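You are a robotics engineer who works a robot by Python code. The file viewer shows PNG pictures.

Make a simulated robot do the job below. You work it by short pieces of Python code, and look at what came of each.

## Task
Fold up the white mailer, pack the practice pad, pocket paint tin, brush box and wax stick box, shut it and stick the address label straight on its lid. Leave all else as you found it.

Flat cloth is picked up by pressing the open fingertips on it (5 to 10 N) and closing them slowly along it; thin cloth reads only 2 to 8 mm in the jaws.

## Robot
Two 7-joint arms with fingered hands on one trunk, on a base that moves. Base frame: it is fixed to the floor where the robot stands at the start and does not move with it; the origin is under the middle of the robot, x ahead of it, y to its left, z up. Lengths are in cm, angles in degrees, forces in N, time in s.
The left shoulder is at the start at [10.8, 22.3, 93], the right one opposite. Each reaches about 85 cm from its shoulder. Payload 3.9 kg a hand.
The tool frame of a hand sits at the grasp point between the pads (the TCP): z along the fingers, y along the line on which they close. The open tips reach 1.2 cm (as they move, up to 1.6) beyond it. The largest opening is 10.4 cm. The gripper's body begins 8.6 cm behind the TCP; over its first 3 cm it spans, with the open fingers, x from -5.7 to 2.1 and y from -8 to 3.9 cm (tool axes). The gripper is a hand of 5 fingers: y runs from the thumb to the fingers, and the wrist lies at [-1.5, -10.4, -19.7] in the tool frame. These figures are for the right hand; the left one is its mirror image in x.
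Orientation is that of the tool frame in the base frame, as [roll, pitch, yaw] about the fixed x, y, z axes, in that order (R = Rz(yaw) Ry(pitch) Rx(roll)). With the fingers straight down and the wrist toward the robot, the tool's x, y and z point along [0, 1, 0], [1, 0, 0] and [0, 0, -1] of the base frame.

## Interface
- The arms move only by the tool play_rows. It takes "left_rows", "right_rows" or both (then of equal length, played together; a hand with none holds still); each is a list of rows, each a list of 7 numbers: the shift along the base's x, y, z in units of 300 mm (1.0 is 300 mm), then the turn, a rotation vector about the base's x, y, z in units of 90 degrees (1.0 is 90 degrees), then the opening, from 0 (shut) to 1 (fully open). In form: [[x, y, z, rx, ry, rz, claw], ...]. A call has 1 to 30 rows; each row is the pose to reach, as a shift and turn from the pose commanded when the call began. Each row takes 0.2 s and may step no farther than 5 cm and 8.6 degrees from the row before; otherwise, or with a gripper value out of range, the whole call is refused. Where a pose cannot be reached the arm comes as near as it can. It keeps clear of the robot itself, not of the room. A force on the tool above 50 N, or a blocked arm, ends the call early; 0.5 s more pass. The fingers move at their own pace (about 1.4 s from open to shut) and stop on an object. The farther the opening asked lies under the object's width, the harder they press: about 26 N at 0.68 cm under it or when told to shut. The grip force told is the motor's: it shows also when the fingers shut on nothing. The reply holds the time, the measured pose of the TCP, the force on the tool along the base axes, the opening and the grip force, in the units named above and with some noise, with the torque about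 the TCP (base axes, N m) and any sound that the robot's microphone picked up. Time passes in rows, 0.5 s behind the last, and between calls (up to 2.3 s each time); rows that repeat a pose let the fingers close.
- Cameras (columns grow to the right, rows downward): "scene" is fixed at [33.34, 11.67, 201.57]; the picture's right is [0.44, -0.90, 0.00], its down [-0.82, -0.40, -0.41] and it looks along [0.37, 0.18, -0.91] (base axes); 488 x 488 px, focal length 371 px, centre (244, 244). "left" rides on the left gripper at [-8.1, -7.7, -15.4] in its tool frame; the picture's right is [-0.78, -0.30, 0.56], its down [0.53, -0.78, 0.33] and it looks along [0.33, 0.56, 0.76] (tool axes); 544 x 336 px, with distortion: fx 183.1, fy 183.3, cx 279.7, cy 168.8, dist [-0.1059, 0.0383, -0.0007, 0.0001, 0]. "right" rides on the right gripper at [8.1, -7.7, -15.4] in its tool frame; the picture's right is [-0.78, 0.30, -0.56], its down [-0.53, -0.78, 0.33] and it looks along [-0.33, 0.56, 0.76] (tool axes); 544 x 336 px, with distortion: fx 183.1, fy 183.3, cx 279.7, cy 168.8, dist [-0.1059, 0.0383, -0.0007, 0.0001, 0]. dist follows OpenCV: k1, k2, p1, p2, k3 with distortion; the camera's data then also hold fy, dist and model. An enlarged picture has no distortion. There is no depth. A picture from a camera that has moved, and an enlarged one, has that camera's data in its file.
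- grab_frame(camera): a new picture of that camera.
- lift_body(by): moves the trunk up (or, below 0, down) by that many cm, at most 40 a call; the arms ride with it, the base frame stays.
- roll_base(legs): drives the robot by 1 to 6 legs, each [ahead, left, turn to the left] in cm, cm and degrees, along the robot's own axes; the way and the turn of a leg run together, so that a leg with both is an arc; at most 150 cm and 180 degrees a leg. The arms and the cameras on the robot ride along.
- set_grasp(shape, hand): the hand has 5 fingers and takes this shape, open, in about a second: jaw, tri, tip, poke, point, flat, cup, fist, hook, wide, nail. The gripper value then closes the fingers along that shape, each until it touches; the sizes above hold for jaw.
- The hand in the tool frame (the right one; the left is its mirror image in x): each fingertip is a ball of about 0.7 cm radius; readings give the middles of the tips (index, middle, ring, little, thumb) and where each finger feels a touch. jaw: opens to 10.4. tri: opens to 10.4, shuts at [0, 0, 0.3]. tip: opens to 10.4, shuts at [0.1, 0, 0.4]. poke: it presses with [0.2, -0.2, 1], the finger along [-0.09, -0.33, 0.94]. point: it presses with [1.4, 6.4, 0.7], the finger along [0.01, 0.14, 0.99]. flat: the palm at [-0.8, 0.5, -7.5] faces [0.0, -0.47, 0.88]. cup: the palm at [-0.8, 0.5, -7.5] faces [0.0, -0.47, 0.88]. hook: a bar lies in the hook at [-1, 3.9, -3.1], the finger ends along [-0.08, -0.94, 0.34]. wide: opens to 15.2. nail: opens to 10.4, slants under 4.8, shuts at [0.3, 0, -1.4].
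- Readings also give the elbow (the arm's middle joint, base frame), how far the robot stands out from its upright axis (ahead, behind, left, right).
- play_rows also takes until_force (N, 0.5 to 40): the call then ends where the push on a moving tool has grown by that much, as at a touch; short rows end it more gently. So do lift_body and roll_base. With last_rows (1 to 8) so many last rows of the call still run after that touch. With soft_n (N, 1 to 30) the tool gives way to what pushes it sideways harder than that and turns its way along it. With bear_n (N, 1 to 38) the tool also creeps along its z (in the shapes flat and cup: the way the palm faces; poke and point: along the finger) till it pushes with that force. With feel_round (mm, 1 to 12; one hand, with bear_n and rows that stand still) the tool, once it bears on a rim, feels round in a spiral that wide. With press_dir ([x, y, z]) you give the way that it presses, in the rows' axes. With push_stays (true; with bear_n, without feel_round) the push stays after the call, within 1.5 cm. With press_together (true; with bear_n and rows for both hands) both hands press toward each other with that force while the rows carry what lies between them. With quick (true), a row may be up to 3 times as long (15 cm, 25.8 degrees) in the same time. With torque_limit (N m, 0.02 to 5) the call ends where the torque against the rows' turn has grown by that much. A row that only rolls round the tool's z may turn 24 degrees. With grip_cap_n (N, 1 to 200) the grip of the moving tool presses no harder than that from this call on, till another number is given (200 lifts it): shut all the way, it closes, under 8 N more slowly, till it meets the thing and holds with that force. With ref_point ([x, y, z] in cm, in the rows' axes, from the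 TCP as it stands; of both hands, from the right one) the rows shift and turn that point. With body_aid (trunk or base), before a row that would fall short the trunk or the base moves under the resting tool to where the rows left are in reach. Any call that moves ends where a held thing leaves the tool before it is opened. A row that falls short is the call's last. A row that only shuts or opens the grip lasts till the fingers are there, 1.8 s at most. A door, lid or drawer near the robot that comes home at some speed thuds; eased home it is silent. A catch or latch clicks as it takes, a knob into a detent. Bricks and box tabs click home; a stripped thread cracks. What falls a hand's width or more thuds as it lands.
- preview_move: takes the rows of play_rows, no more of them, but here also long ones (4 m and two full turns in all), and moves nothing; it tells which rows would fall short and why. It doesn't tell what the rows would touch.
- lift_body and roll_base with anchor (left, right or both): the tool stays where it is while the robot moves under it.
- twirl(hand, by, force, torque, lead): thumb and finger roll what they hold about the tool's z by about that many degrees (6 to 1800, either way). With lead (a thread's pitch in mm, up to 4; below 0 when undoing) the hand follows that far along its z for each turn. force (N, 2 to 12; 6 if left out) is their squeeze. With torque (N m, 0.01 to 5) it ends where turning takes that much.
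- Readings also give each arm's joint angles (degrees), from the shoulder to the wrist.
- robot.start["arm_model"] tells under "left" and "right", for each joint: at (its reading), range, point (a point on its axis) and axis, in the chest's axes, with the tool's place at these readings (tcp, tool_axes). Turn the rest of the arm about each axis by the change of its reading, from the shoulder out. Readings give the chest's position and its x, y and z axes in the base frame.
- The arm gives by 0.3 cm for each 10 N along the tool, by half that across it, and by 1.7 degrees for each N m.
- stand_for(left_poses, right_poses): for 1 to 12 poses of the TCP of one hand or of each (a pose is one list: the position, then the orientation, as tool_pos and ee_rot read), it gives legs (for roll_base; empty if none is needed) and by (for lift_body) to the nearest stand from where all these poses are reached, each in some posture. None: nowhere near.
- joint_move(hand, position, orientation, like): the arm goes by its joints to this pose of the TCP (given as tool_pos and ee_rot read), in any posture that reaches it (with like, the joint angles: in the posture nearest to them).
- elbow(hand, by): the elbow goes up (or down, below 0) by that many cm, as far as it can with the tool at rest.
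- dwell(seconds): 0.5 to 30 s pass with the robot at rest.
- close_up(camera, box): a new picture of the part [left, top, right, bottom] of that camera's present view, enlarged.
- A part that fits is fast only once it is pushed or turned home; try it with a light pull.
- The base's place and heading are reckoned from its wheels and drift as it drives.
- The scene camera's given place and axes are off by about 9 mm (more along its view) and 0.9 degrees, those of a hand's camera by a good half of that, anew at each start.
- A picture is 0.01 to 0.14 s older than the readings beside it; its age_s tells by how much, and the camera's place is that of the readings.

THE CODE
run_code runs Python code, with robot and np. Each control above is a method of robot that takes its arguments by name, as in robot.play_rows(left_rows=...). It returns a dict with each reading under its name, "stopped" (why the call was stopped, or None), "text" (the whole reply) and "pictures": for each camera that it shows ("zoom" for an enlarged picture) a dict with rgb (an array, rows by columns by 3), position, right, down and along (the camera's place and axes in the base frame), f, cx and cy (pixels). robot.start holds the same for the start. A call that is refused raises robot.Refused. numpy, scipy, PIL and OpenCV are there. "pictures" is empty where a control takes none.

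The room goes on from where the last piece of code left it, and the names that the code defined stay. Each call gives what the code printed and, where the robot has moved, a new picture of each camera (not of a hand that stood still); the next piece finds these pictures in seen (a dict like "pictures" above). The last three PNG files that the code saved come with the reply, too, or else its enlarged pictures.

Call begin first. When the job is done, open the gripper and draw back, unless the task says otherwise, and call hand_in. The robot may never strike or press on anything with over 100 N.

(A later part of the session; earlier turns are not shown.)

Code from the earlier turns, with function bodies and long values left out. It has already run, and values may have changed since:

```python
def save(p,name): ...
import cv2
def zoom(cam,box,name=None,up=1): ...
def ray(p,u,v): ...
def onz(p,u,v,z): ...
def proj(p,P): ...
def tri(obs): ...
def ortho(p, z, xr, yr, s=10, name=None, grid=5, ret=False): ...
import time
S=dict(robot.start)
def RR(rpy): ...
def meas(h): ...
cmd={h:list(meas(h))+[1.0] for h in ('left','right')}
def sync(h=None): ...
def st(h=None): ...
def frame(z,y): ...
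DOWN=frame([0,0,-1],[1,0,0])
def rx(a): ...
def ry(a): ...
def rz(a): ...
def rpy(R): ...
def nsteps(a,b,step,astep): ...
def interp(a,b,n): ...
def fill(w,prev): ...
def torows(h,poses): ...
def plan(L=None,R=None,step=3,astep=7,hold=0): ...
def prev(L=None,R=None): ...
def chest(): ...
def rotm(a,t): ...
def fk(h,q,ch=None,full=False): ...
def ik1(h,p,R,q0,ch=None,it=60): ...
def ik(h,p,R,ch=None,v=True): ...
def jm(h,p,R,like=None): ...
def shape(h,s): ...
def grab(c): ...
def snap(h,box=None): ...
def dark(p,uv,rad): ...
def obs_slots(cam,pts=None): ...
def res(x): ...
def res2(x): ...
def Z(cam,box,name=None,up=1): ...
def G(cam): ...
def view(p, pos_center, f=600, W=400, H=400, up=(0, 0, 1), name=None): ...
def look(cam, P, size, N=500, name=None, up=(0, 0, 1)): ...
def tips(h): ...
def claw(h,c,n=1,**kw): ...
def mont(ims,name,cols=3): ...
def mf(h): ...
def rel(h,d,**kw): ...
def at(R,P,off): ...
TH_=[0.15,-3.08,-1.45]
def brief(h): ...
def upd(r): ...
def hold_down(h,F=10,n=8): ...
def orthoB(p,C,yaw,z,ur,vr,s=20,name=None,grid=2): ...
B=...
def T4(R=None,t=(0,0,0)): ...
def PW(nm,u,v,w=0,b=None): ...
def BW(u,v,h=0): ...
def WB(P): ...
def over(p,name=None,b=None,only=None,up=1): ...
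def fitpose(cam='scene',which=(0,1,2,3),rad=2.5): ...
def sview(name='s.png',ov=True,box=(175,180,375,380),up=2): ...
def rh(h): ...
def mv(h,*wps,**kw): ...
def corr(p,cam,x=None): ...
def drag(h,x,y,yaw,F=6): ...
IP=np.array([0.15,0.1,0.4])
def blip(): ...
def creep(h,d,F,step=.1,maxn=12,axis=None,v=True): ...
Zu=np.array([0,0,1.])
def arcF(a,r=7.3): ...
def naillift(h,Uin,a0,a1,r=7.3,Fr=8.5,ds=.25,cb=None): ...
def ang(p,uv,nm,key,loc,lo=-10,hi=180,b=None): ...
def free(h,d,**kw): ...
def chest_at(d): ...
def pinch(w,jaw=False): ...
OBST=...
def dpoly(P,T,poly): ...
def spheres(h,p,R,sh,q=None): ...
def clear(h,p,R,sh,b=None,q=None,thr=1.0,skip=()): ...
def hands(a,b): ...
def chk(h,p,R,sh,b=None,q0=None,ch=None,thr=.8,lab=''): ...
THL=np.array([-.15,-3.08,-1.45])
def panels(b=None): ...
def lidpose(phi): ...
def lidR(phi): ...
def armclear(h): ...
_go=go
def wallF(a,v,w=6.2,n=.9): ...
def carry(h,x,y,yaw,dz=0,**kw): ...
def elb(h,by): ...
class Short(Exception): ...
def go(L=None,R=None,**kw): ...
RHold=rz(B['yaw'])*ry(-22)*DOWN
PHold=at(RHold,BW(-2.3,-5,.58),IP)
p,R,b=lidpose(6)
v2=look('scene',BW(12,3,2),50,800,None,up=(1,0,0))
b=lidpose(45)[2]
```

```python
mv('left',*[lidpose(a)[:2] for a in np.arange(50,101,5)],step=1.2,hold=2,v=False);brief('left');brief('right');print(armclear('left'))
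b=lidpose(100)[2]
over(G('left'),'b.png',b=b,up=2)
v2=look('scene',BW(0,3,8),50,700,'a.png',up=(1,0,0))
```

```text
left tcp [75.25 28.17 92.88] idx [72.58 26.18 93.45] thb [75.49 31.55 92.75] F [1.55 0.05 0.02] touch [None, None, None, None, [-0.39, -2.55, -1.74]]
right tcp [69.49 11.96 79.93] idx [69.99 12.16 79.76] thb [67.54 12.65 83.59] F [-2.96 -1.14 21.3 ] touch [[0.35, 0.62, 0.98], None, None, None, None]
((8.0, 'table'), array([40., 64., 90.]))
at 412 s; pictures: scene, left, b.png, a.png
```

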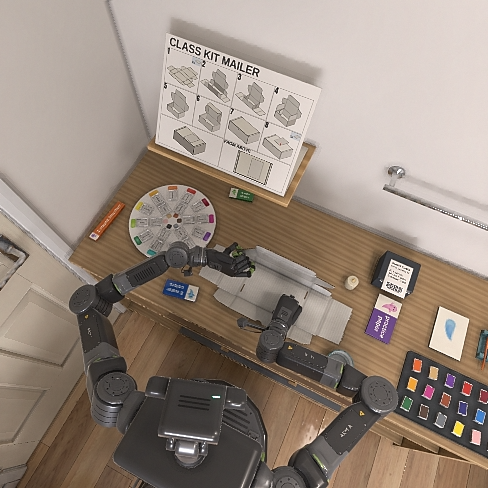

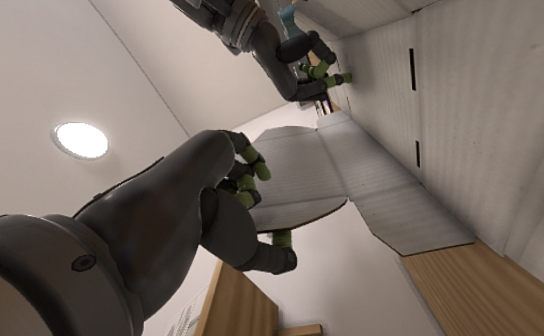

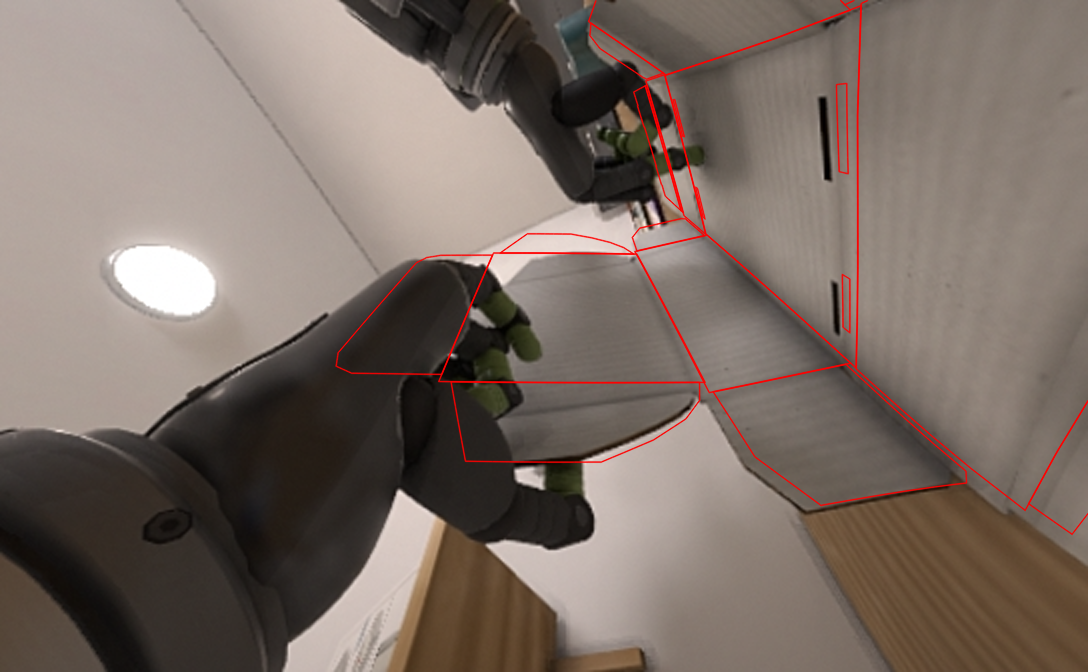

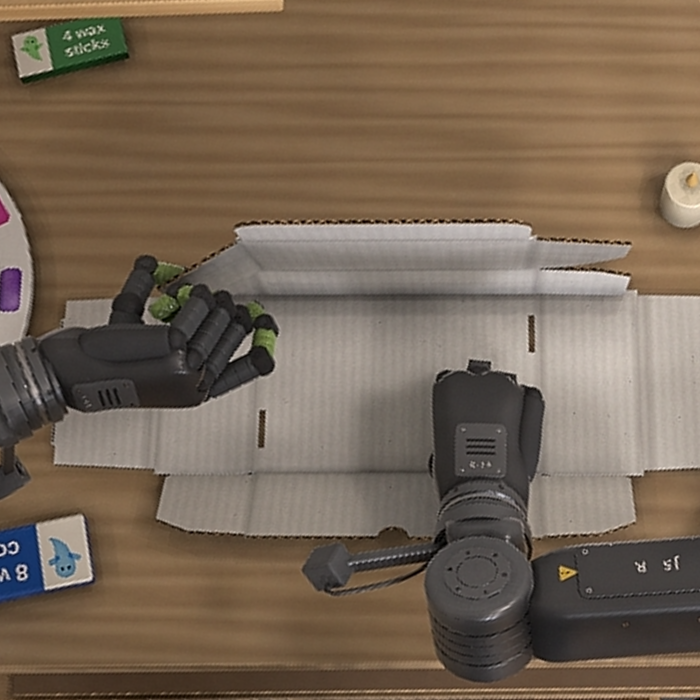

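```python
def lidpose2(phi,a=9.5,lid=9,DL=28):
    b=dict(B,K=phi,lid=lid,DL=DL);P=PW('DL',a,4.7,-.9,b);R=lidR(phi+5)
    return at(R,P,THL),R,b
for phi in (105,119):
    p,R,b=lidpose2(phi);chk('left',p,R,'nail',b);print(hands((p,R,'nail'),(*meas('right'),'poke')),clear('right',*meas('right'),'poke',b,thr=2))
mv('left',lidpose2(100,8.5,7)[:2],*[lidpose2(a)[:2] for a in (104,108,112,116,119)],step=1,hold=2,v=False);brief('left');brief('right')
b=lidpose2(119)[2];over(G('left'),'b.png',b=b,up=2);
```

```text
left [72.6 27.9 94.3] [  47   44  -27  111  106  -42 -122] err 0.0 m 33 [(-0.0, 'T', 'DL')]
(8.2, 'ip', 'cam') [(-0.3, 'I', 'base'), (-0.0, 'I', 'table'), (1.0, 'tk', 'F'), (1.7, 'id', 'base'), (1.8, 'tb', 'F'), (1.9, 'tm', 'F'), (2.0, 'id', 'table')]
 left [69.1 28.  92.2] [  34   41  -18  117  103  -42 -131] err 0.0 m 27 [(-0.0, 'T', 'DL')]
(4.8, 'ip', 'cam') [(-0.3, 'I', 'base'), (-0.0, 'I', 'table'), (1.0, 'tk', 'F'), (1.7, 'id', 'base'), (1.8, 'tb', 'F'), (1.9, 'tm', 'F'), (2.0, 'id', 'table')]
left tcp [69.37 27.94 92.2 ] idx [66.64 25.94 92.22] thb [69.73 31.48 92.09] F [ 0.54 -0.06  0.54] touch [None, None, None, None, [-0.46, -2.7, -1.72]]
right tcp [69.5  11.95 79.93] idx [69.98 12.16 79.68] thb [67.54 12.63 83.59] F [-1.88 -1.25 20.78] touch [[0.48, 0.64, 1.05], None, None, None, None]
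at 415 s; pictures: scene, left, b.png
```

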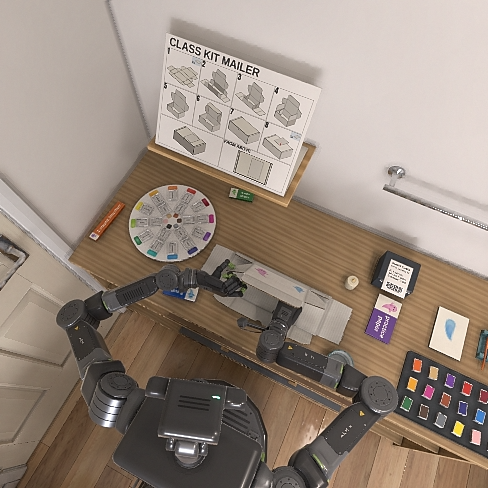

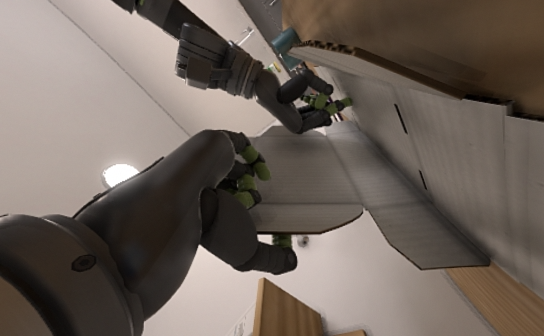

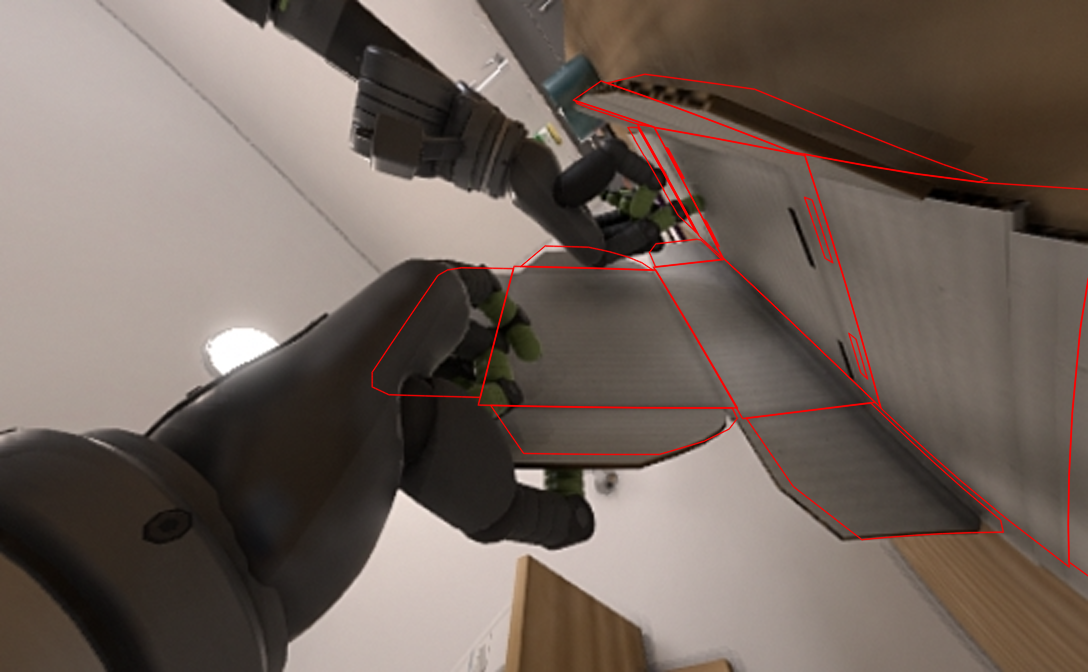

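```python
def lp(phi,lid,DL):
    b=dict(B,K=phi,lid=lid,DL=DL);P=PW('DL',9.5,4.8,-.9,b);R=lidR(max(phi+10,105));return at(R,P,THL),R
mv('left',lp(112,7,22),lp(105,5,16),lp(98,3,10),lp(92,1,4),lp(88,0,2),step=1,hold=2,v=False);brief('left');print(WB(tips('left')))
over(G('left'),'b.png',b=dict(B,K=90),up=2);
```

```text
left tcp [81.18 27.82 95.92] idx [78.49 25.81 96.35] thb [81.48 31.28 95.83] F [-0.08 -0.09 -0.29] touch None
[[ 6.11  9.03 17.05]
 [ 4.92 13.57 18.26]
 [ 4.67 14.31 20.05]
 [ 4.38 14.63 21.17]
 [ 8.88 14.61 16.53]]
at 419 s; pictures: scene, left, b.png
```

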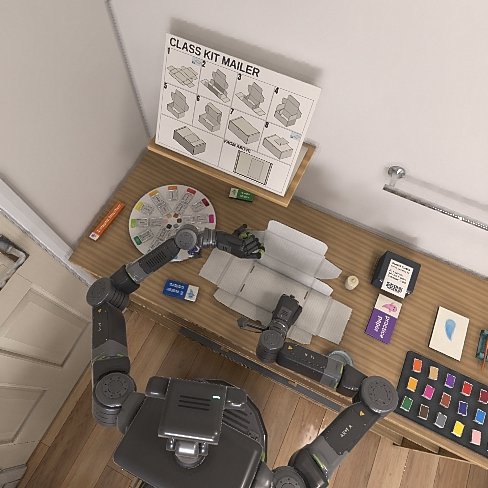

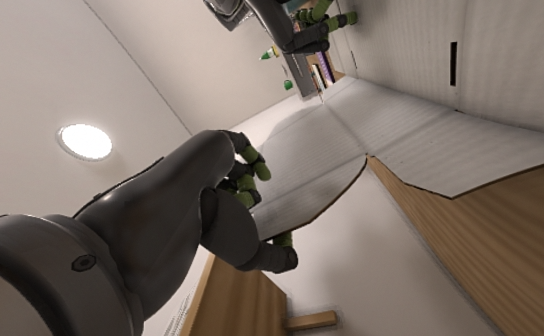

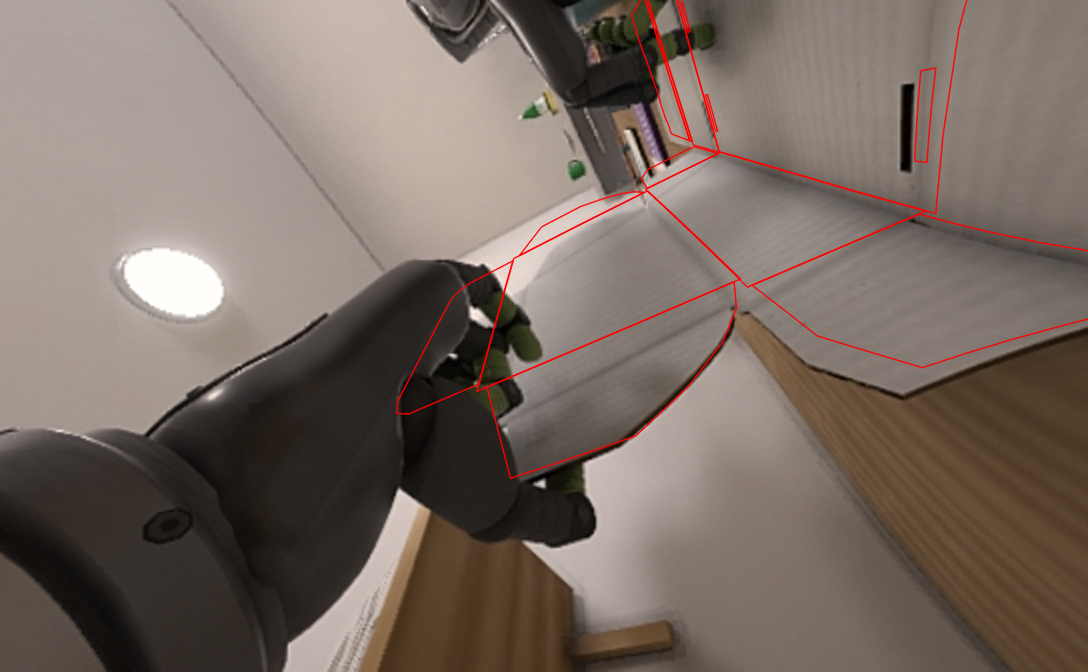

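```python
fitpose('scene',(1,2,3),rad=1.5)
v2=look('scene',BW(3,0,8),46,900,None,up=(1,0,0));over(v2,'a.png',b=dict(B,K=85));
```

```text
pose [72.26 17.03 -1.52] n 2 res [ 0.01 -0.02 -0.01  0.02]
at 419 s; pictures: a.png
```

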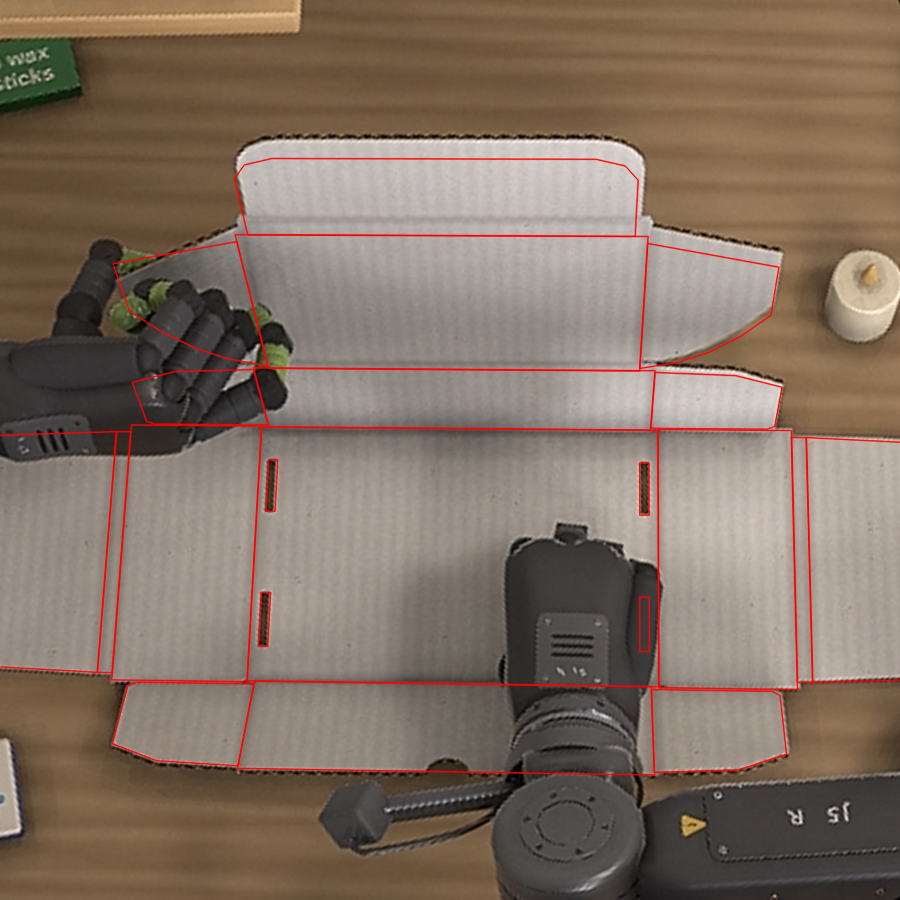

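```python
p,R,b=lidpose2(124);chk('left',p,R,'nail',b);print(hands((p,R,'nail'),(*meas('right'),'poke')),clear('right',*meas('right'),'poke',b,thr=1.8))
mv('left',lp(92,1,4),lp(98,3,10),lp(105,5,16),lp(112,7,22),lidpose2(119)[:2],lidpose2(124)[:2],step=1,hold=2,v=False);brief('left');brief('right')
mv('left',lidpose2(119)[:2],lp(112,7,22),lp(105,5,16),lp(98,3,10),lp(92,1,4),lp(89,0,2),step=1,hold=2,v=False);brief('left')
rel('left',rz(B['yaw']).apply([0,3.5,0]),step=1,v=False);rel('left',[-3,6,0],hold=1,v=False)
v2=look('scene',BW(3,0,8),46,900,None,up=(1,0,0));over(v2,'a.png',b=dict(B,K=88));
over(G('left'),'b.png',b=dict(B,K=88),up=2);
```

```text
left [68.1 28.  91.2] [  31   42  -17  119  102  -40 -131] err 0.0 m 25 [(-0.0, 'T', 'DL')]
(4.0, 'ip', 'cam') [(-0.3, 'I', 'base'), (-0.0, 'I', 'table'), (0.8, 'tk', 'F'), (1.7, 'id', 'base'), (1.7, 'tb', 'F'), (1.7, 'tm', 'F')]
left tcp [68.24 27.96 91.06] idx [65.55 25.92 91.07] thb [68.52 31.38 91.  ] F [1.08 0.92 0.45] touch [None, None, None, None, [-0.59, -2.69, -1.72]]
right tcp [69.5  11.96 79.93] idx [70.07 12.12 79.74] thb [67.54 12.64 83.59] F [-2.48 -1.34 21.61] touch [[0.39, 0.56, 0.97], None, None, None, None]
left tcp [81.03 27.84 95.85] idx [78.37 25.79 96.27] thb [81.29 31.26 95.76] F [ 0.31 -0.11 -0.5 ] touch None
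at 428 s; pictures: scene, left, a.png, b.png
```

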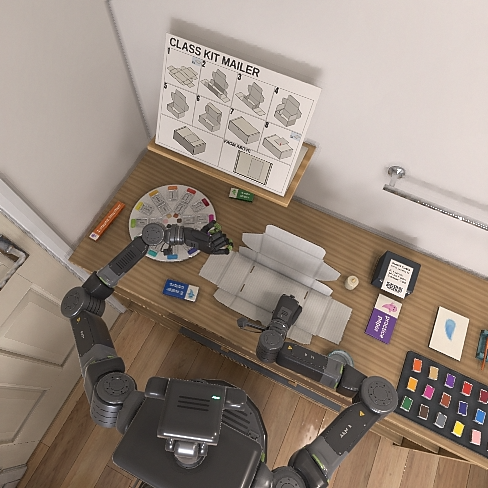

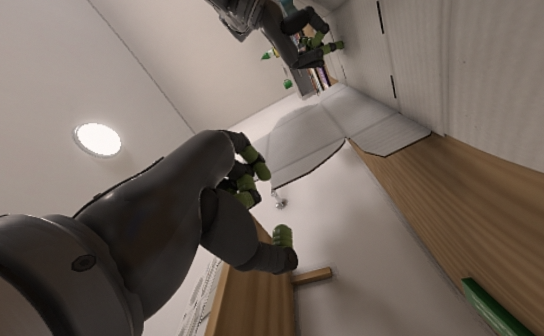

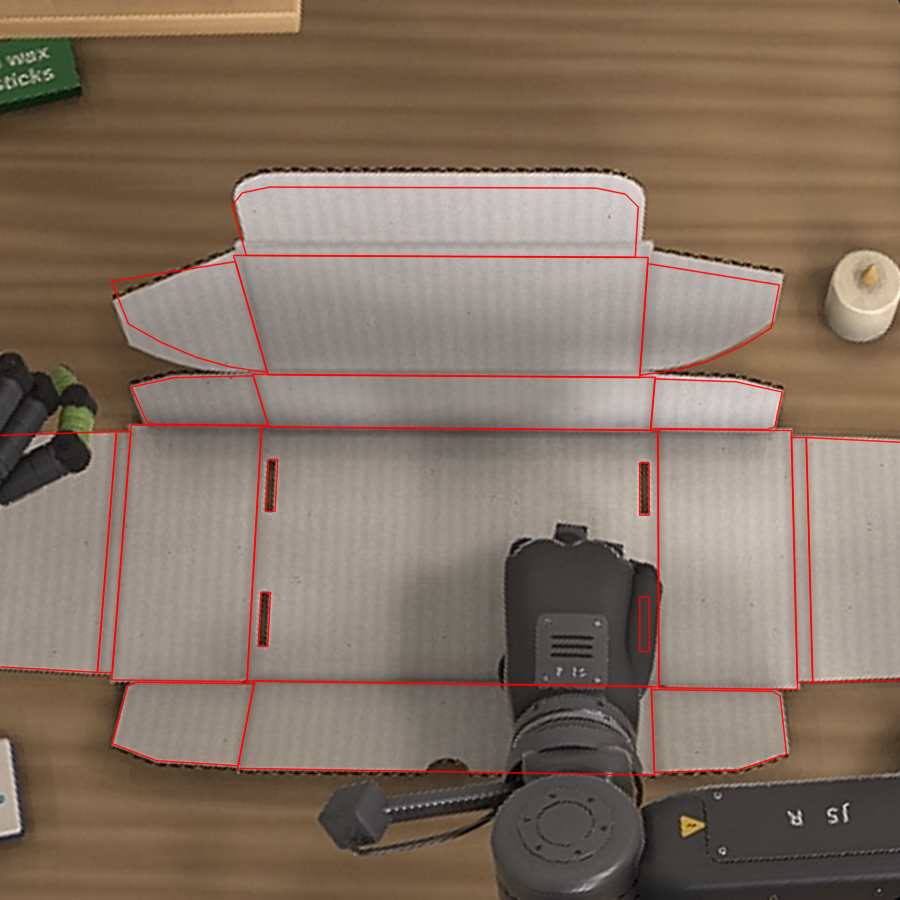

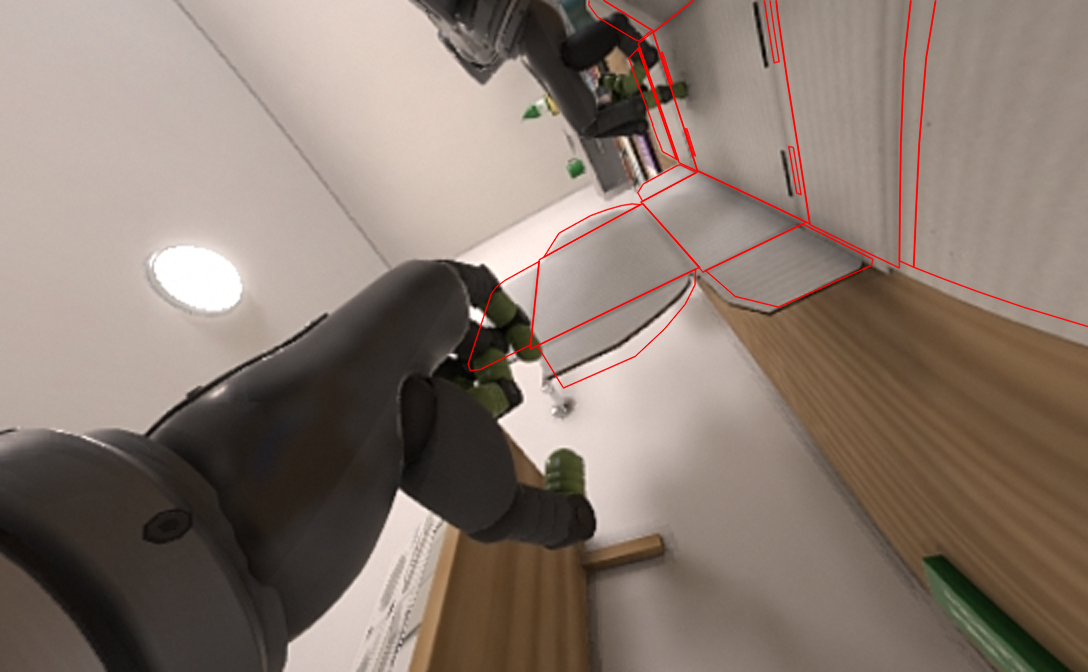

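```python
B.update(K=88,lid=-1.5,DL=14,F=36)
free('right',[0,0,4]);mv('right',([64,4,97],rz(15)*ry(-8)*DOWN),v=False)
mv('left',([68,44,96],rz(-70)*ry(-10)*DOWN),v=False)
r=upd(robot.lift_body(by=6));sync();print(S['chest position'],r['stopped'])
shape('left','tip');shape('right','nail');claw('right',.45,2)
fitpose('scene',(0,1,2,3),rad=1.5)
RL=rz(B['yaw']-84)*DOWN;PL=BW(0.3,8.5,1)
def frontpose(a,v=-6):
    R=rz(B['yaw']+12)*ry(np.interp(a,[38,90,124],[-16,-6,0]))*DOWN;return at(R,wallF(a,v),TH_),R
for a in (36,60,90,110,124):
    b=dict(B,F=a);p,R=frontpose(a);chk('right',p,R,'nail',b,lab=str(a));print('     ',hands((PL,RL,pinch(10.4)),(p,R,'nail')),clear('left',PL,RL,pinch(10.4),b,thr=1.5))
chk('left',PL,RL,pinch(10.4));blip()
```

```text
[16.53, 17.69, 110.16] None
left tip [[-0.05, 5.73, 0.32], [0.88, -0.33, -4.7], [2.6, -0.72, -5.56], [3.64, -0.77, -6.15], [-0.1, -5.93, 0.21]] 10.18 None
right nail [[-0.02, 5.65, 0.29], [-0.85, -0.39, -4.71], [-2.53, -0.73, -5.5], [-3.66, -0.81, -6.09], [0.01, -5.67, 0.26]] 9.72 None
pose [72.27 17.03 -1.3 ] n 4 res [ 0.02 -0.05 -0.03 -0.04  0.03  0.03 -0.02  0.06]
36 right [62.7 11.8 81.5] [ 59  36 -76 126  11 -83  72] err 0.0 m 18 [(-0.0, 'T', 'F')]
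      (8.5, 'ip', 'id') [(-0.1, 'T', 'SL'), (0.0, 'I', 'base'), (0.2, 'T', 'table'), (0.3, 'I', 'table'), (1.3, 'flange', 'DL'), (1.3, 'p4', 'K'), (1.3, 'p4', 'lid')]
60 right [64.3 11.7 83.3] [ 67  35 -76 122  22 -83  71] err 0.0 m 22 [(-0.0, 'T', 'F')]
      (7.7, 'ip', 'id') [(-0.1, 'T', 'SL'), (0.0, 'I', 'base'), (0.2, 'T', 'table'), (0.3, 'I', 'table'), (1.3, 'flange', 'DL'), (1.3, 'p4', 'K'), (1.3, 'p4', 'lid')]
90 right [67.2 11.7 84.2] [ 73  33 -76 114  33 -81  67] err 0.0 m 30 [(-0.0, 'T', 'F')]
      (6.7, 'ip', 'id') [(-0.1, 'T', 'SL'), (0.0, 'I', 'base'), (0.2, 'T', 'table'), (0.3, 'I', 'table'), (1.3, 'flange', 'DL'), (1.3, 'p4', 'K'), (1.3, 'p4', 'lid')]
110 right [69.3 11.6 84. ] [ 75  31 -75 107  38 -79  62] err 0.0 m 36 [(-0.0, 'T', 'F')]
      (6.5, 'ip', 'I') [(-0.1, 'T', 'SL'), (0.0, 'I', 'base'), (0.2, 'T', 'table'), (0.3, 'I', 'table'), (1.3, 'flange', 'DL'), (1.3, 'p4', 'K'), (1.3, 'p4', 'lid')]
124 right [70.7 11.6 83.4] [ 75  29 -75 102  41 -78  59] err 0.0 m 37 [(-0.0, 'T', 'F')]
      (6.5, 'ip', 'I') [(-0.1, 'T', 'SL'), (0.0, 'I', 'base'), (0.2, 'T', 'table'), (0.3, 'I', 'table'), (1.3, 'flange', 'DL'), (1.3, 'p4', 'K'), (1.3, 'p4', 'lid')]
 left [72.8 25.5 80.3] [ 68  24 -56  69  87 -75 -52] err 0.0 m 40 [(-0.1, 'T', 'SL'), (0.0, 'I', 'base'), (0.2, 'T', 'table'), (0.3, 'I', 'table')]
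at 441 s; pictures: scene, right, left
```

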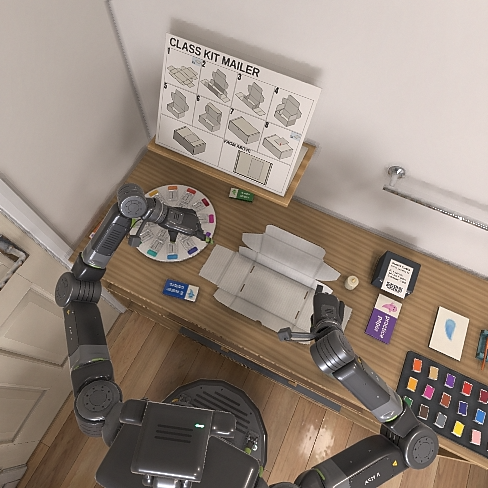

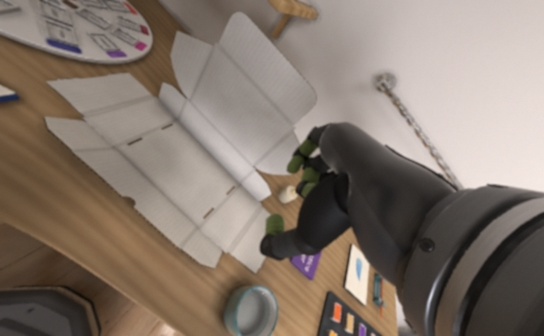

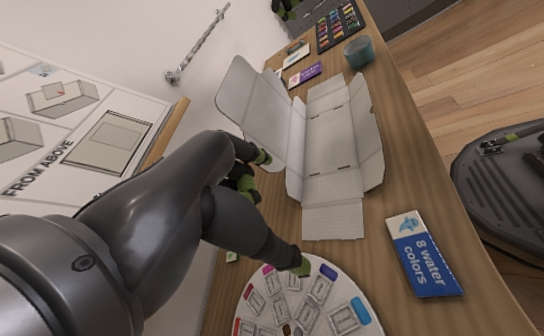

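```python
PL=BW(-.2,8.5,1)
mv('left',(PL+[-2,8,13],RL),(PL+[-1,1,7],RL),(PL+[0,0,.7],RL),step=2,hold=1,v=False)
hold_down('left',22,12)
p,R=frontpose(34)
mv('right',(p+[-4,-1,10],R),(p+[-3,0,-.3],R),(p+[0,0,-.3],R),step=1.5,v=False)
mv('right',*[frontpose(a) for a in list(np.arange(40,119,6))+[121]],step=1,hold=2,v=False);brief('right');brief('left');print(WB(tips('right')[4]))
pr1=G('right')
mv('right',*[frontpose(a) for a in (114,106,98,90,82,76)],step=1,v=False)
rel('right',[0,0,4],v=False);rel('right',[-3,-6,5],hold=1,v=False)
v2=look('scene',BW(-2,0,4),40,800,None,up=(1,0,0));over(v2,'a.png',b=dict(B,F=88));
```

```text
None
left tcp [72.4  25.56 79.91] idx [72.88 19.61 79.71] thb [71.88 31.55 79.77] F [-2.39  1.31 17.2 ] touch [[-0.1, 6.14, 0.56], None, None, None, [-0.03, -6.08, 0.59]]
right tcp [70.01 11.75 83.83] idx [73.04 12.38 85.26] thb [67.01 11.29 85.23] F [-3.8   0.44  0.42] touch [None, None, None, None, [-0.16, -2.62, -0.62]]
left tcp [72.42 25.37 80.13] idx [72.9  19.85 79.88] thb [71.91 31.23 79.9 ] F [-1.69  0.74 22.22] touch [[-0.23, 5.99, 0.8], None, None, None, [-0.07, -6.07, 0.75]]
[-5.13 -5.86  5.93]
at 462 s; pictures: scene, right, left, a.png
```

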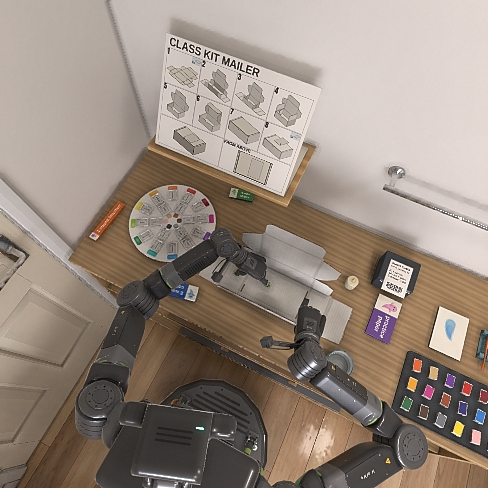

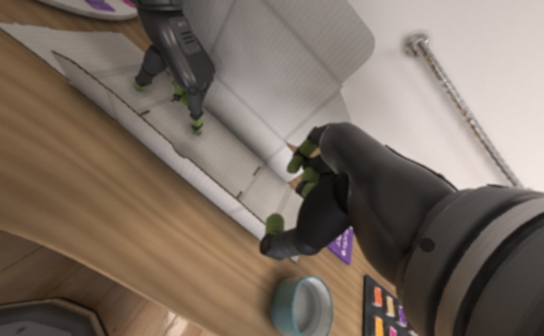

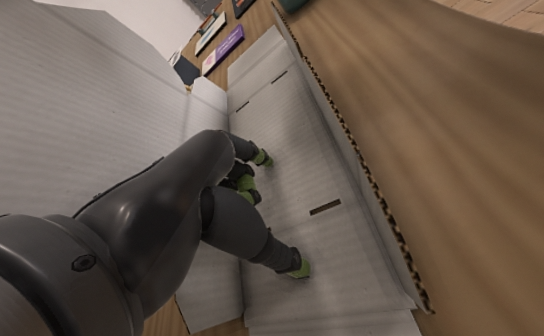

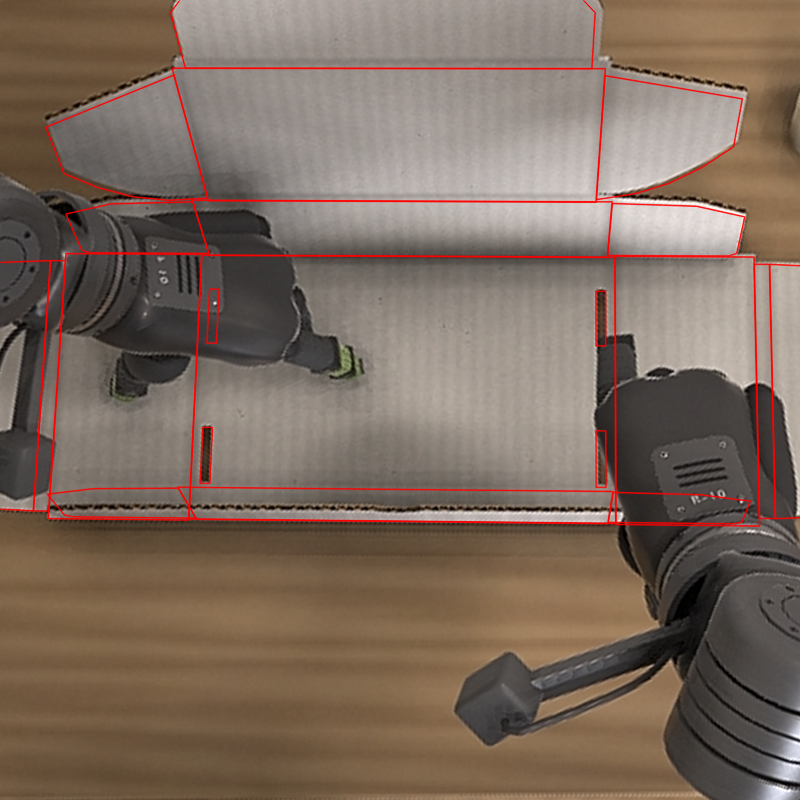

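```python
print(clear('left',*meas('left'),pinch(10.4),dict(B,F=126),thr=2))
p,R=frontpose(76)
mv('right',(p+[0,0,5],R),(p,R),step=1.5,v=False)
mv('right',*[frontpose(a) for a in list(np.arange(82,125,6))+[129]],step=1,hold=2,v=False);brief('right');t=WB(tips('right')[4]);print(t,np.degrees(np.arctan2(t[2]+.13,-(t[0]+7.2)))+8.2)
mv('right',*[frontpose(a) for a in (122,114,106,98,90,82,78)],step=1,v=False)
rel('right',[0,0,4],v=False);rel('right',[-3,-10,6],hold=1,v=False)
v2=look('scene',BW(-2,0,4),40,800,None,up=(1,0,0));over(v2,'a.png',b=dict(B,F=88));
```

```text
[(-0.5, 'T', 'SL'), (-0.2, 'I', 'base'), (-0.2, 'T', 'table'), (0.0, 'I', 'table'), (1.4, 'id', 'base'), (1.4, 'tm', 'FL'), (1.6, 'p4', 'K')]
right tcp [71.02 11.78 83.35] idx [74.07 12.4  84.74] thb [67.91 11.27 84.85] F [-3.55  0.17  1.29] touch [None, None, None, None, [-0.23, -2.58, -0.61]]
[-4.23 -5.86  5.55] 125.83050605585233
at 475 s; pictures: scene, right, left, a.png
```

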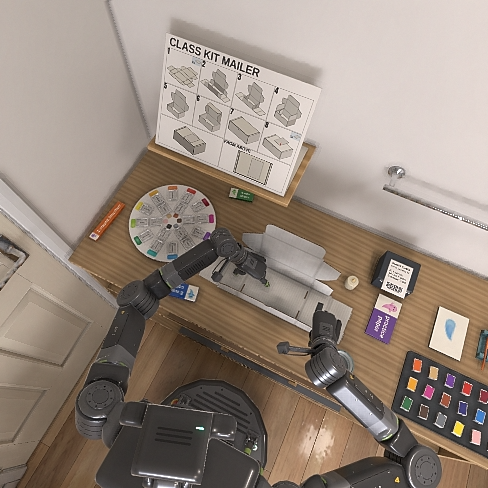

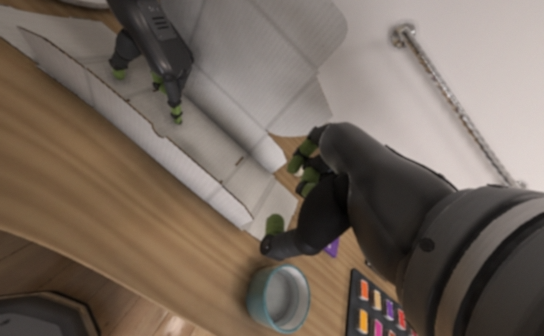

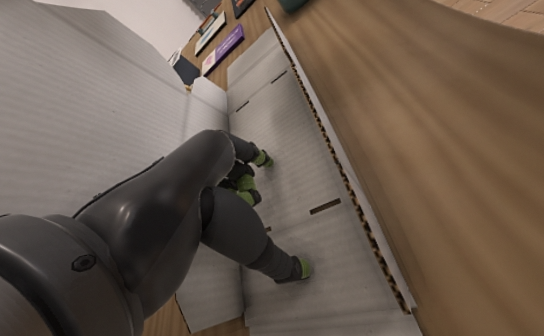

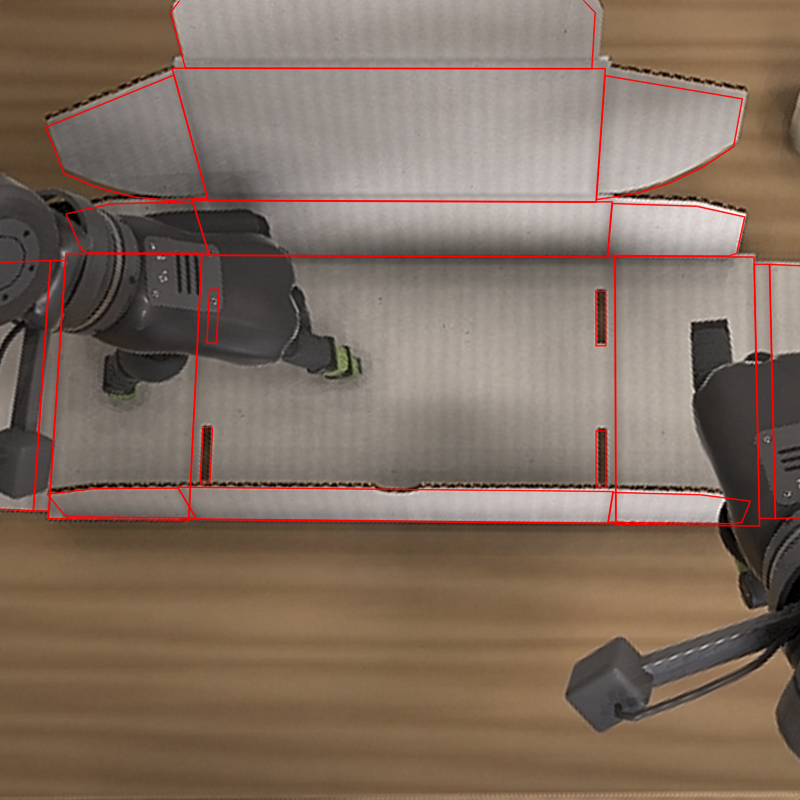

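```python
B.update(F=89)
def earpt(nm,eps,e=5.4,w=4.3,n=.72):
    s=-1 if nm[0]=='F' else 1;t=1 if nm[1]=='L' else -1;b=dict(B);b[nm]=eps
    return PW(nm,s*w,t*e,-n,b),b
def minclear(h,p,R,sh,b,skip=(),Pn=None):
    Pn=Pn or {k:(np.linalg.inv(T),np.array(poly,np.float32)) for k,(T,poly) in panels(b).items() if not k.startswith('slot')};best=(99,)
    sp=spheres(h,p,R,sh);C=np.c_[np.array([s[0] for s in sp]),np.ones(len(sp))]
    for k,(Ti,poly) in Pn.items():
        Q=C@Ti.T
        for q,(c,r,n) in zip(Q,sp):
            if (n,k) in skip or abs(q[2])-r-.14>best[0]: continue
            d=np.hypot(max(0,-cv2.pointPolygonTest(poly,(float(q[0]),float(q[1])),True)),q[2])-.14-r
            if d<best[0]: best=(round(float(d),2),n,k)
    for c,r,n in sp:
        for k,o in OBST.items():
            if (n,k) in skip: continue
            if o[0]=='cyl': d=np.hypot(max(0,np.hypot(c[0]-o[1],c[1]-o[2])-o[3]),max(0,c[2]-o[4]))-r-1
            else: d=np.linalg.norm(np.maximum(0,np.maximum(np.array(o[1::2])-c,c-np.array(o[2::2]))))-r
            if d<best[0]: best=(round(float(d),2),n,k)
    return best
def HR(h,yaw,tilt,roll=0):
    s=1 if h=='right' else -1
    return rz(B['yaw']+s*yaw)*ry(-tilt)*rx(s*roll)*DOWN
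def TIP(h,o): return np.array(o,float)*([1,1,1] if h=='right' else [-1,1,1])
def search(h,path,sh,off,skip,yaws,tilts,rolls=(0,),top=5):
    res_=[];PP=[(P,{k:(np.linalg.inv(T),np.array(poly,np.float32)) for k,(T,poly) in panels(b).items() if not k.startswith('slot')}) for P,b in path]
    for y in yaws:
        for t in tilts:
            for r in rolls:
                R=HR(h,y,t,r);m=min(minclear(h,at(R,P,TIP(h,off)),R,sh,None,skip,Pn) for P,Pn in PP);res_.append((m,y,t,r))
    res_.sort(reverse=True)
    for m,y,t,r in res_[:top]:
        R=HR(h,y,t,r);o=[]
        for P,b in (path[0],path[-1]):
            q,e,mm,pts=ik1(h,at(R,P,TIP(h,off)),R,S[h+'_joint angles'],it=30);o.append((round(e,1),round(mm)))
        print(m,'yaw',y,'tilt',t,'roll',r,'ik',o)
t0=time.time()
for nm in('FR','KR'):
    print(nm);path=[earpt(nm,e) for e in(0,25,50,75,95,115)]
    search('right',path,'poke',IP,{('I',nm),('id',nm)},(30,50,70,90),(15,25,35,45),(-15,0,15,30))
print(time.time()-t0);blip()
```

```text
FR
(1.62, 'T', 'FR') yaw 90 tilt 15 roll 0 ik [(np.float64(0.0), 48), (np.float64(0.0), 48)]
(1.46, 'tk', 'cup') yaw 90 tilt 25 roll 0 ik [(np.float64(0.0), 42), (np.float64(0.0), 47)]
(1.46, 'tk', 'cup') yaw 70 tilt 15 roll 15 ik [(np.float64(0.0), 50), (np.float64(0.0), 51)]
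(1.45, 'k4', 'DR') yaw 90 tilt 35 roll 15 ik [(np.float64(0.0), 27), (np.float64(0.0), 27)]
(1.44, 'tb', 'cup') yaw 90 tilt 45 roll 15 ik [(np.float64(0.0), 23), (np.float64(0.0), 22)]
KR
(1.55, 'p2', 'DR') yaw 50 tilt 35 roll 0 ik [(np.float64(0.0), 51), (np.float64(0.0), 47)]
(1.44, 'p4', 'DR') yaw 30 tilt 25 roll 15 ik [(np.float64(0.0), 62), (np.float64(0.0), 45)]
(1.08, 'p2', 'DR') yaw 30 tilt 25 roll 0 ik [(np.float64(0.0), 52), (np.float64(0.0), 38)]
(0.97, 'wrist', 'cup') yaw 30 tilt 35 roll 15 ik [(np.float64(0.0), 36), (np.float64(0.0), 44)]
(0.96, 'tb', 'FR') yaw 30 tilt 35 roll 0 ik [(np.float64(0.0), 50), (np.float64(0.0), 36)]
2.55846905708313
at 475 s; pictures: none, as the robot has not moved
```

```python
shape('right','poke')
def foldear(h,nm,R,amax,a0=-8):
    I=TIP(h,IP);s=1 if nm[1]=='L' else -1;Vb=rz(B['yaw']).apply([0,s,0])
    P0_=at(R,earpt(nm,a0)[0],I)
    mv(h,(P0_+Vb*5+Zu*8,R),(P0_+Vb*4.5+Zu*.5,R),(P0_,R),step=2,v=False)
    mv(h,*[(at(R,earpt(nm,e)[0],I),R) for e in list(np.arange(a0+10,amax-3,10))+[amax]],step=1,hold=2,v=False);brief(h);print(WB(tips(h)[0]),WB(earpt(nm,amax)[0]),armclear(h))
    mv(h,*[(at(R,earpt(nm,e)[0],I),R) for e in np.arange(amax-10,60,-10)],step=1,v=False)
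    rel(h,Vb*4+Zu*4,v=False)
foldear('right','KR',HR('right',50,35),110)
rel('right',[-2,-3,4],hold=1,v=False)
v2=look('scene',BW(0,-8,4),24,700,None,up=(1,0,0));over(v2,'a.png',b=dict(B,KR=85));
```

```text
right poke [[0.19, 0.39, 0.4], [-0.81, -0.39, -4.21], [-2.51, -0.77, -4.95], [-3.83, -0.91, -5.61], [1.2, 0.14, -3.65]] 0.0 None
right tcp [73.9   7.34 84.16] idx [73.87  7.58 83.94] thb [71.67  5.79 87.38] F [-0.2  -0.88  0.43] touch [[0.64, 0.68, 0.44], None, None, None, None]
[ 1.81 -9.41  4.64] [ 2.03 -9.33  4.35] ((3.4, 'cup'), array([ 39., -29.,  97.]))
at 491 s; pictures: scene, right, a.png
```

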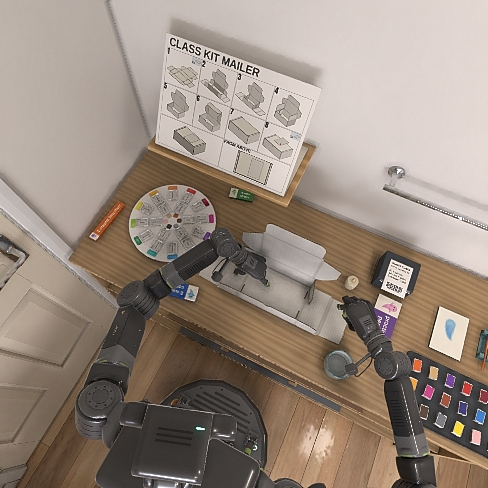

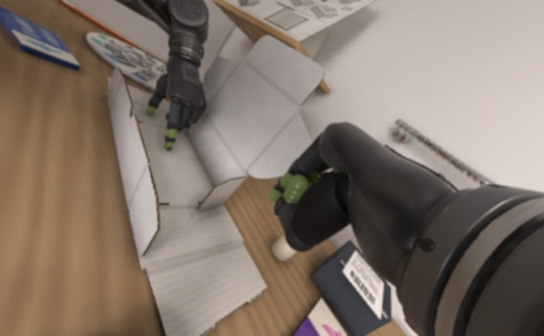

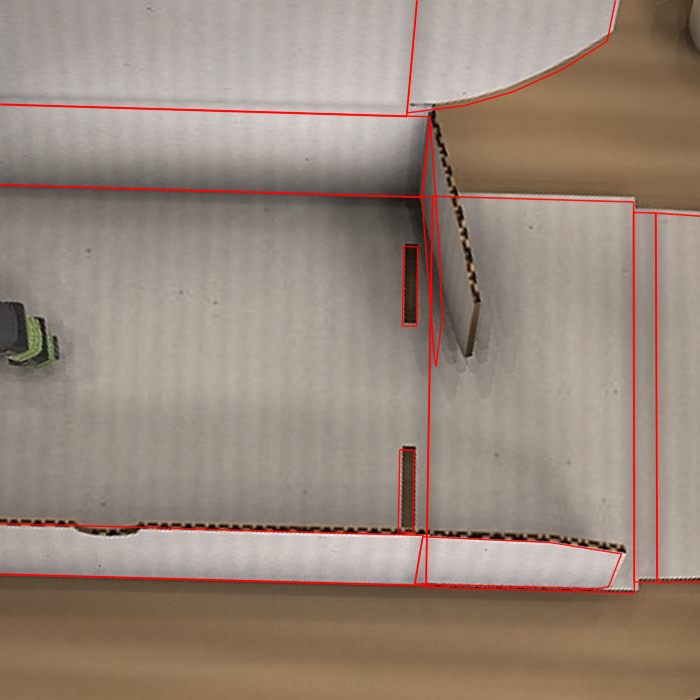

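```python
foldear('right','KR',HR('right',50,35),124,a0=62)
B['KR']=87
rel('right',[-2,-1,3],v=False)
foldear('right','FR',HR('right',85,20),123)
rel('right',[0,-5,4],hold=1,v=False)
v2=look('scene',BW(0,-8,4),24,700,None,up=(1,0,0));over(v2,'a.png',b=dict(B,KR=87,FR=87));
```

```text
right tcp [74.28  8.79 84.03] idx [74.31  9.19 83.89] thb [72.06  7.26 87.26] F [-0.28 -0.8   0.29] touch [[0.44, 0.47, 1.16], None, None, None, None]
[ 2.22 -7.79  4.59] [ 2.47 -8.08  4.34] ((3.2, 'cup'), array([ 40., -28.,  97.]))
right tcp [69.77  8.72 84.18] idx [69.6   8.97 83.87] thb [68.94  7.09 87.97] F [ 0.59 -0.32  0.34] touch [[0.56, 0.88, 0.3], None, None, None, None]
[-2.49 -8.11  4.57] [-2.35 -8.16  4.26] ((7.3, 'cup'), array([ 44., -25.,  98.]))
at 513 s; pictures: scene, right, a.png
```

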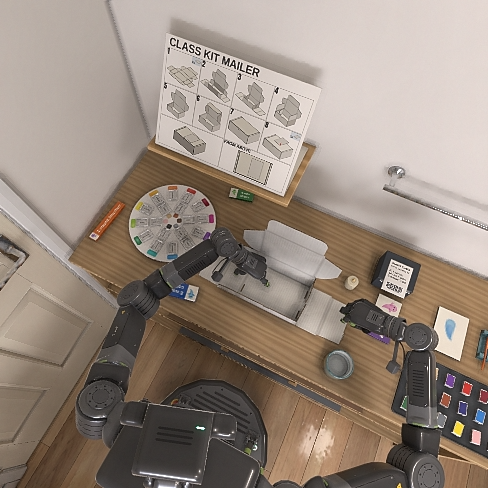

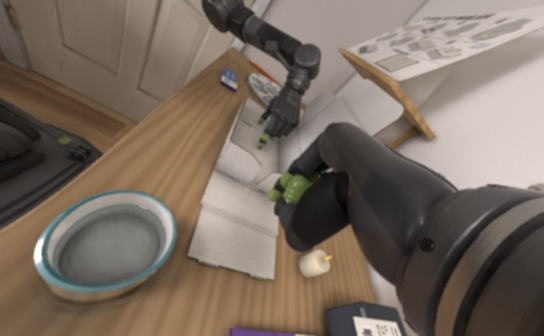

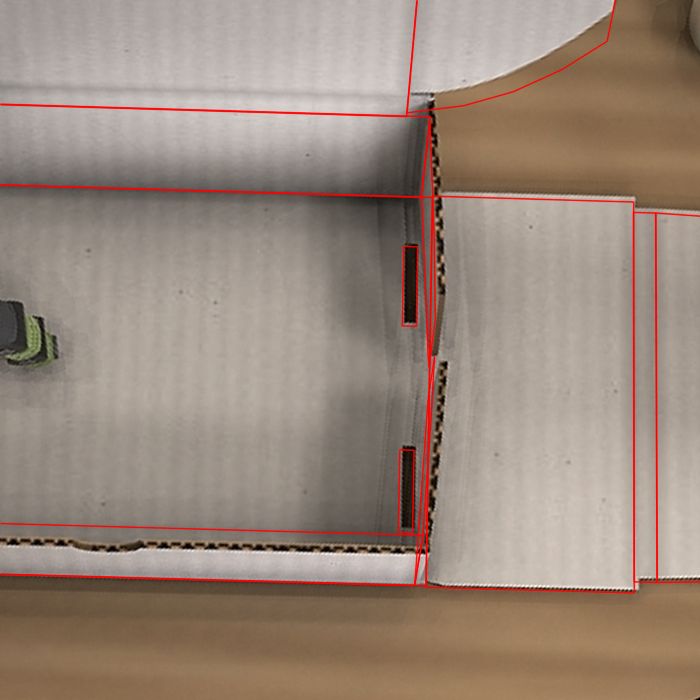

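```python
B.update(K=83,F=84,KR=86,FR=85)
def earin(nm,eps,e=5.4,w=4.9): return earpt(nm,eps,e,w,-.72)
for nm in('FR','KR'):
    print(nm);b0=dict(B)
    if nm=='KR': B['FR']=-3
    path=[earin(nm,e) for e in(92,70,45,20,0,-20)]
    search('right',path,'poke',IP,{('I',nm),('id',nm)},(10,30,50,70,90,110),(0,10,20,30),(-15,0,15,30))
    B.update(b0)
blip()
```

```text
FR
(2.02, 'ti', 'FR') yaw 90 tilt 10 roll 15 ik [(np.float64(0.0), 32), (np.float64(0.0), 34)]
(1.98, 'T', 'FR') yaw 110 tilt 10 roll 0 ik [(np.float64(0.0), 30), (np.float64(0.0), 32)]
(1.9, 'ti', 'FR') yaw 110 tilt 20 roll 0 ik [(np.float64(0.0), 26), (np.float64(0.0), 29)]
(1.9, 'ip', 'FR') yaw 90 tilt 0 roll 15 ik [(np.float64(0.0), 31), (np.float64(0.0), 34)]
(1.89, 'ti', 'FR') yaw 90 tilt 20 roll 15 ik [(np.float64(0.0), 31), (np.float64(0.0), 33)]
KR
(1.8, 'ti', 'KR') yaw 30 tilt 30 roll 15 ik [(np.float64(0.0), 44), (np.float64(0.0), 63)]
(1.73, 'ip', 'DR') yaw 10 tilt 30 roll 15 ik [(np.float64(0.0), 34), (np.float64(0.0), 50)]
(1.42, 'k1', 'DR') yaw 10 tilt 20 roll 15 ik [(np.float64(0.0), 37), (np.float64(0.0), 53)]
(1.33, 'p2', 'DR') yaw 30 tilt 20 roll 15 ik [(np.float64(0.0), 46), (np.float64(0.0), 66)]
(1.02, 'p2', 'DR') yaw 30 tilt 30 roll 0 ik [(np.float64(0.0), 36), (np.float64(0.0), 52)]
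at 513 s; pictures: none, as the robot has not moved
```

```python
def openear(h,nm,R,amin=-18):
    I=TIP(h,IP);s=1 if nm[1]=='L' else -1;Vb=rz(B['yaw']).apply([0,s,0])
    P0_=at(R,earin(nm,98)[0],I)
    mv(h,(P0_+Vb*8+Zu*6,R),(P0_+Zu*5,R),(P0_,R),step=2,v=False)
    mv(h,*[(at(R,earin(nm,e)[0],I),R) for e in list(np.arange(88,amin+3,-10))+[amin]],step=1,hold=2,v=False);brief(h);print(armclear(h))
    mv(h,*[(at(R,earin(nm,e)[0],I),R) for e in np.arange(amin+10,25,10)],step=1,v=False)
    rel(h,Vb*3+Zu*4.5,v=False)
openear('right','FR',HR('right',90,12,12));B['FR']=0
openear('right','KR',HR('right',25,30,15));B['KR']=0
rel('right',[-3,-4,4],hold=1,v=False)
v2=look('scene',BW(0,-8,4),26,700,None,up=(1,0,0));over(v2,'a.png');
```

```text
right tcp [63.21  1.37 84.61] idx [62.92  1.39 84.39] thb [63.4   0.18 88.64] F [ 0.46 -0.09  0.16] touch [[0.76, 0.09, 0.48], None, None, None, None]
((10.0, 'cup'), array([ 41., -28., 100.]))
right tcp [80.43  0.75 84.39] idx [80.63  1.1  84.34] thb [78.45 -0.6  87.85] F [-0.03 -0.23  0.31] touch None
((5.4, 'cup'), array([ 42., -29., 103.]))
at 537 s; pictures: scene, right, a.png
```

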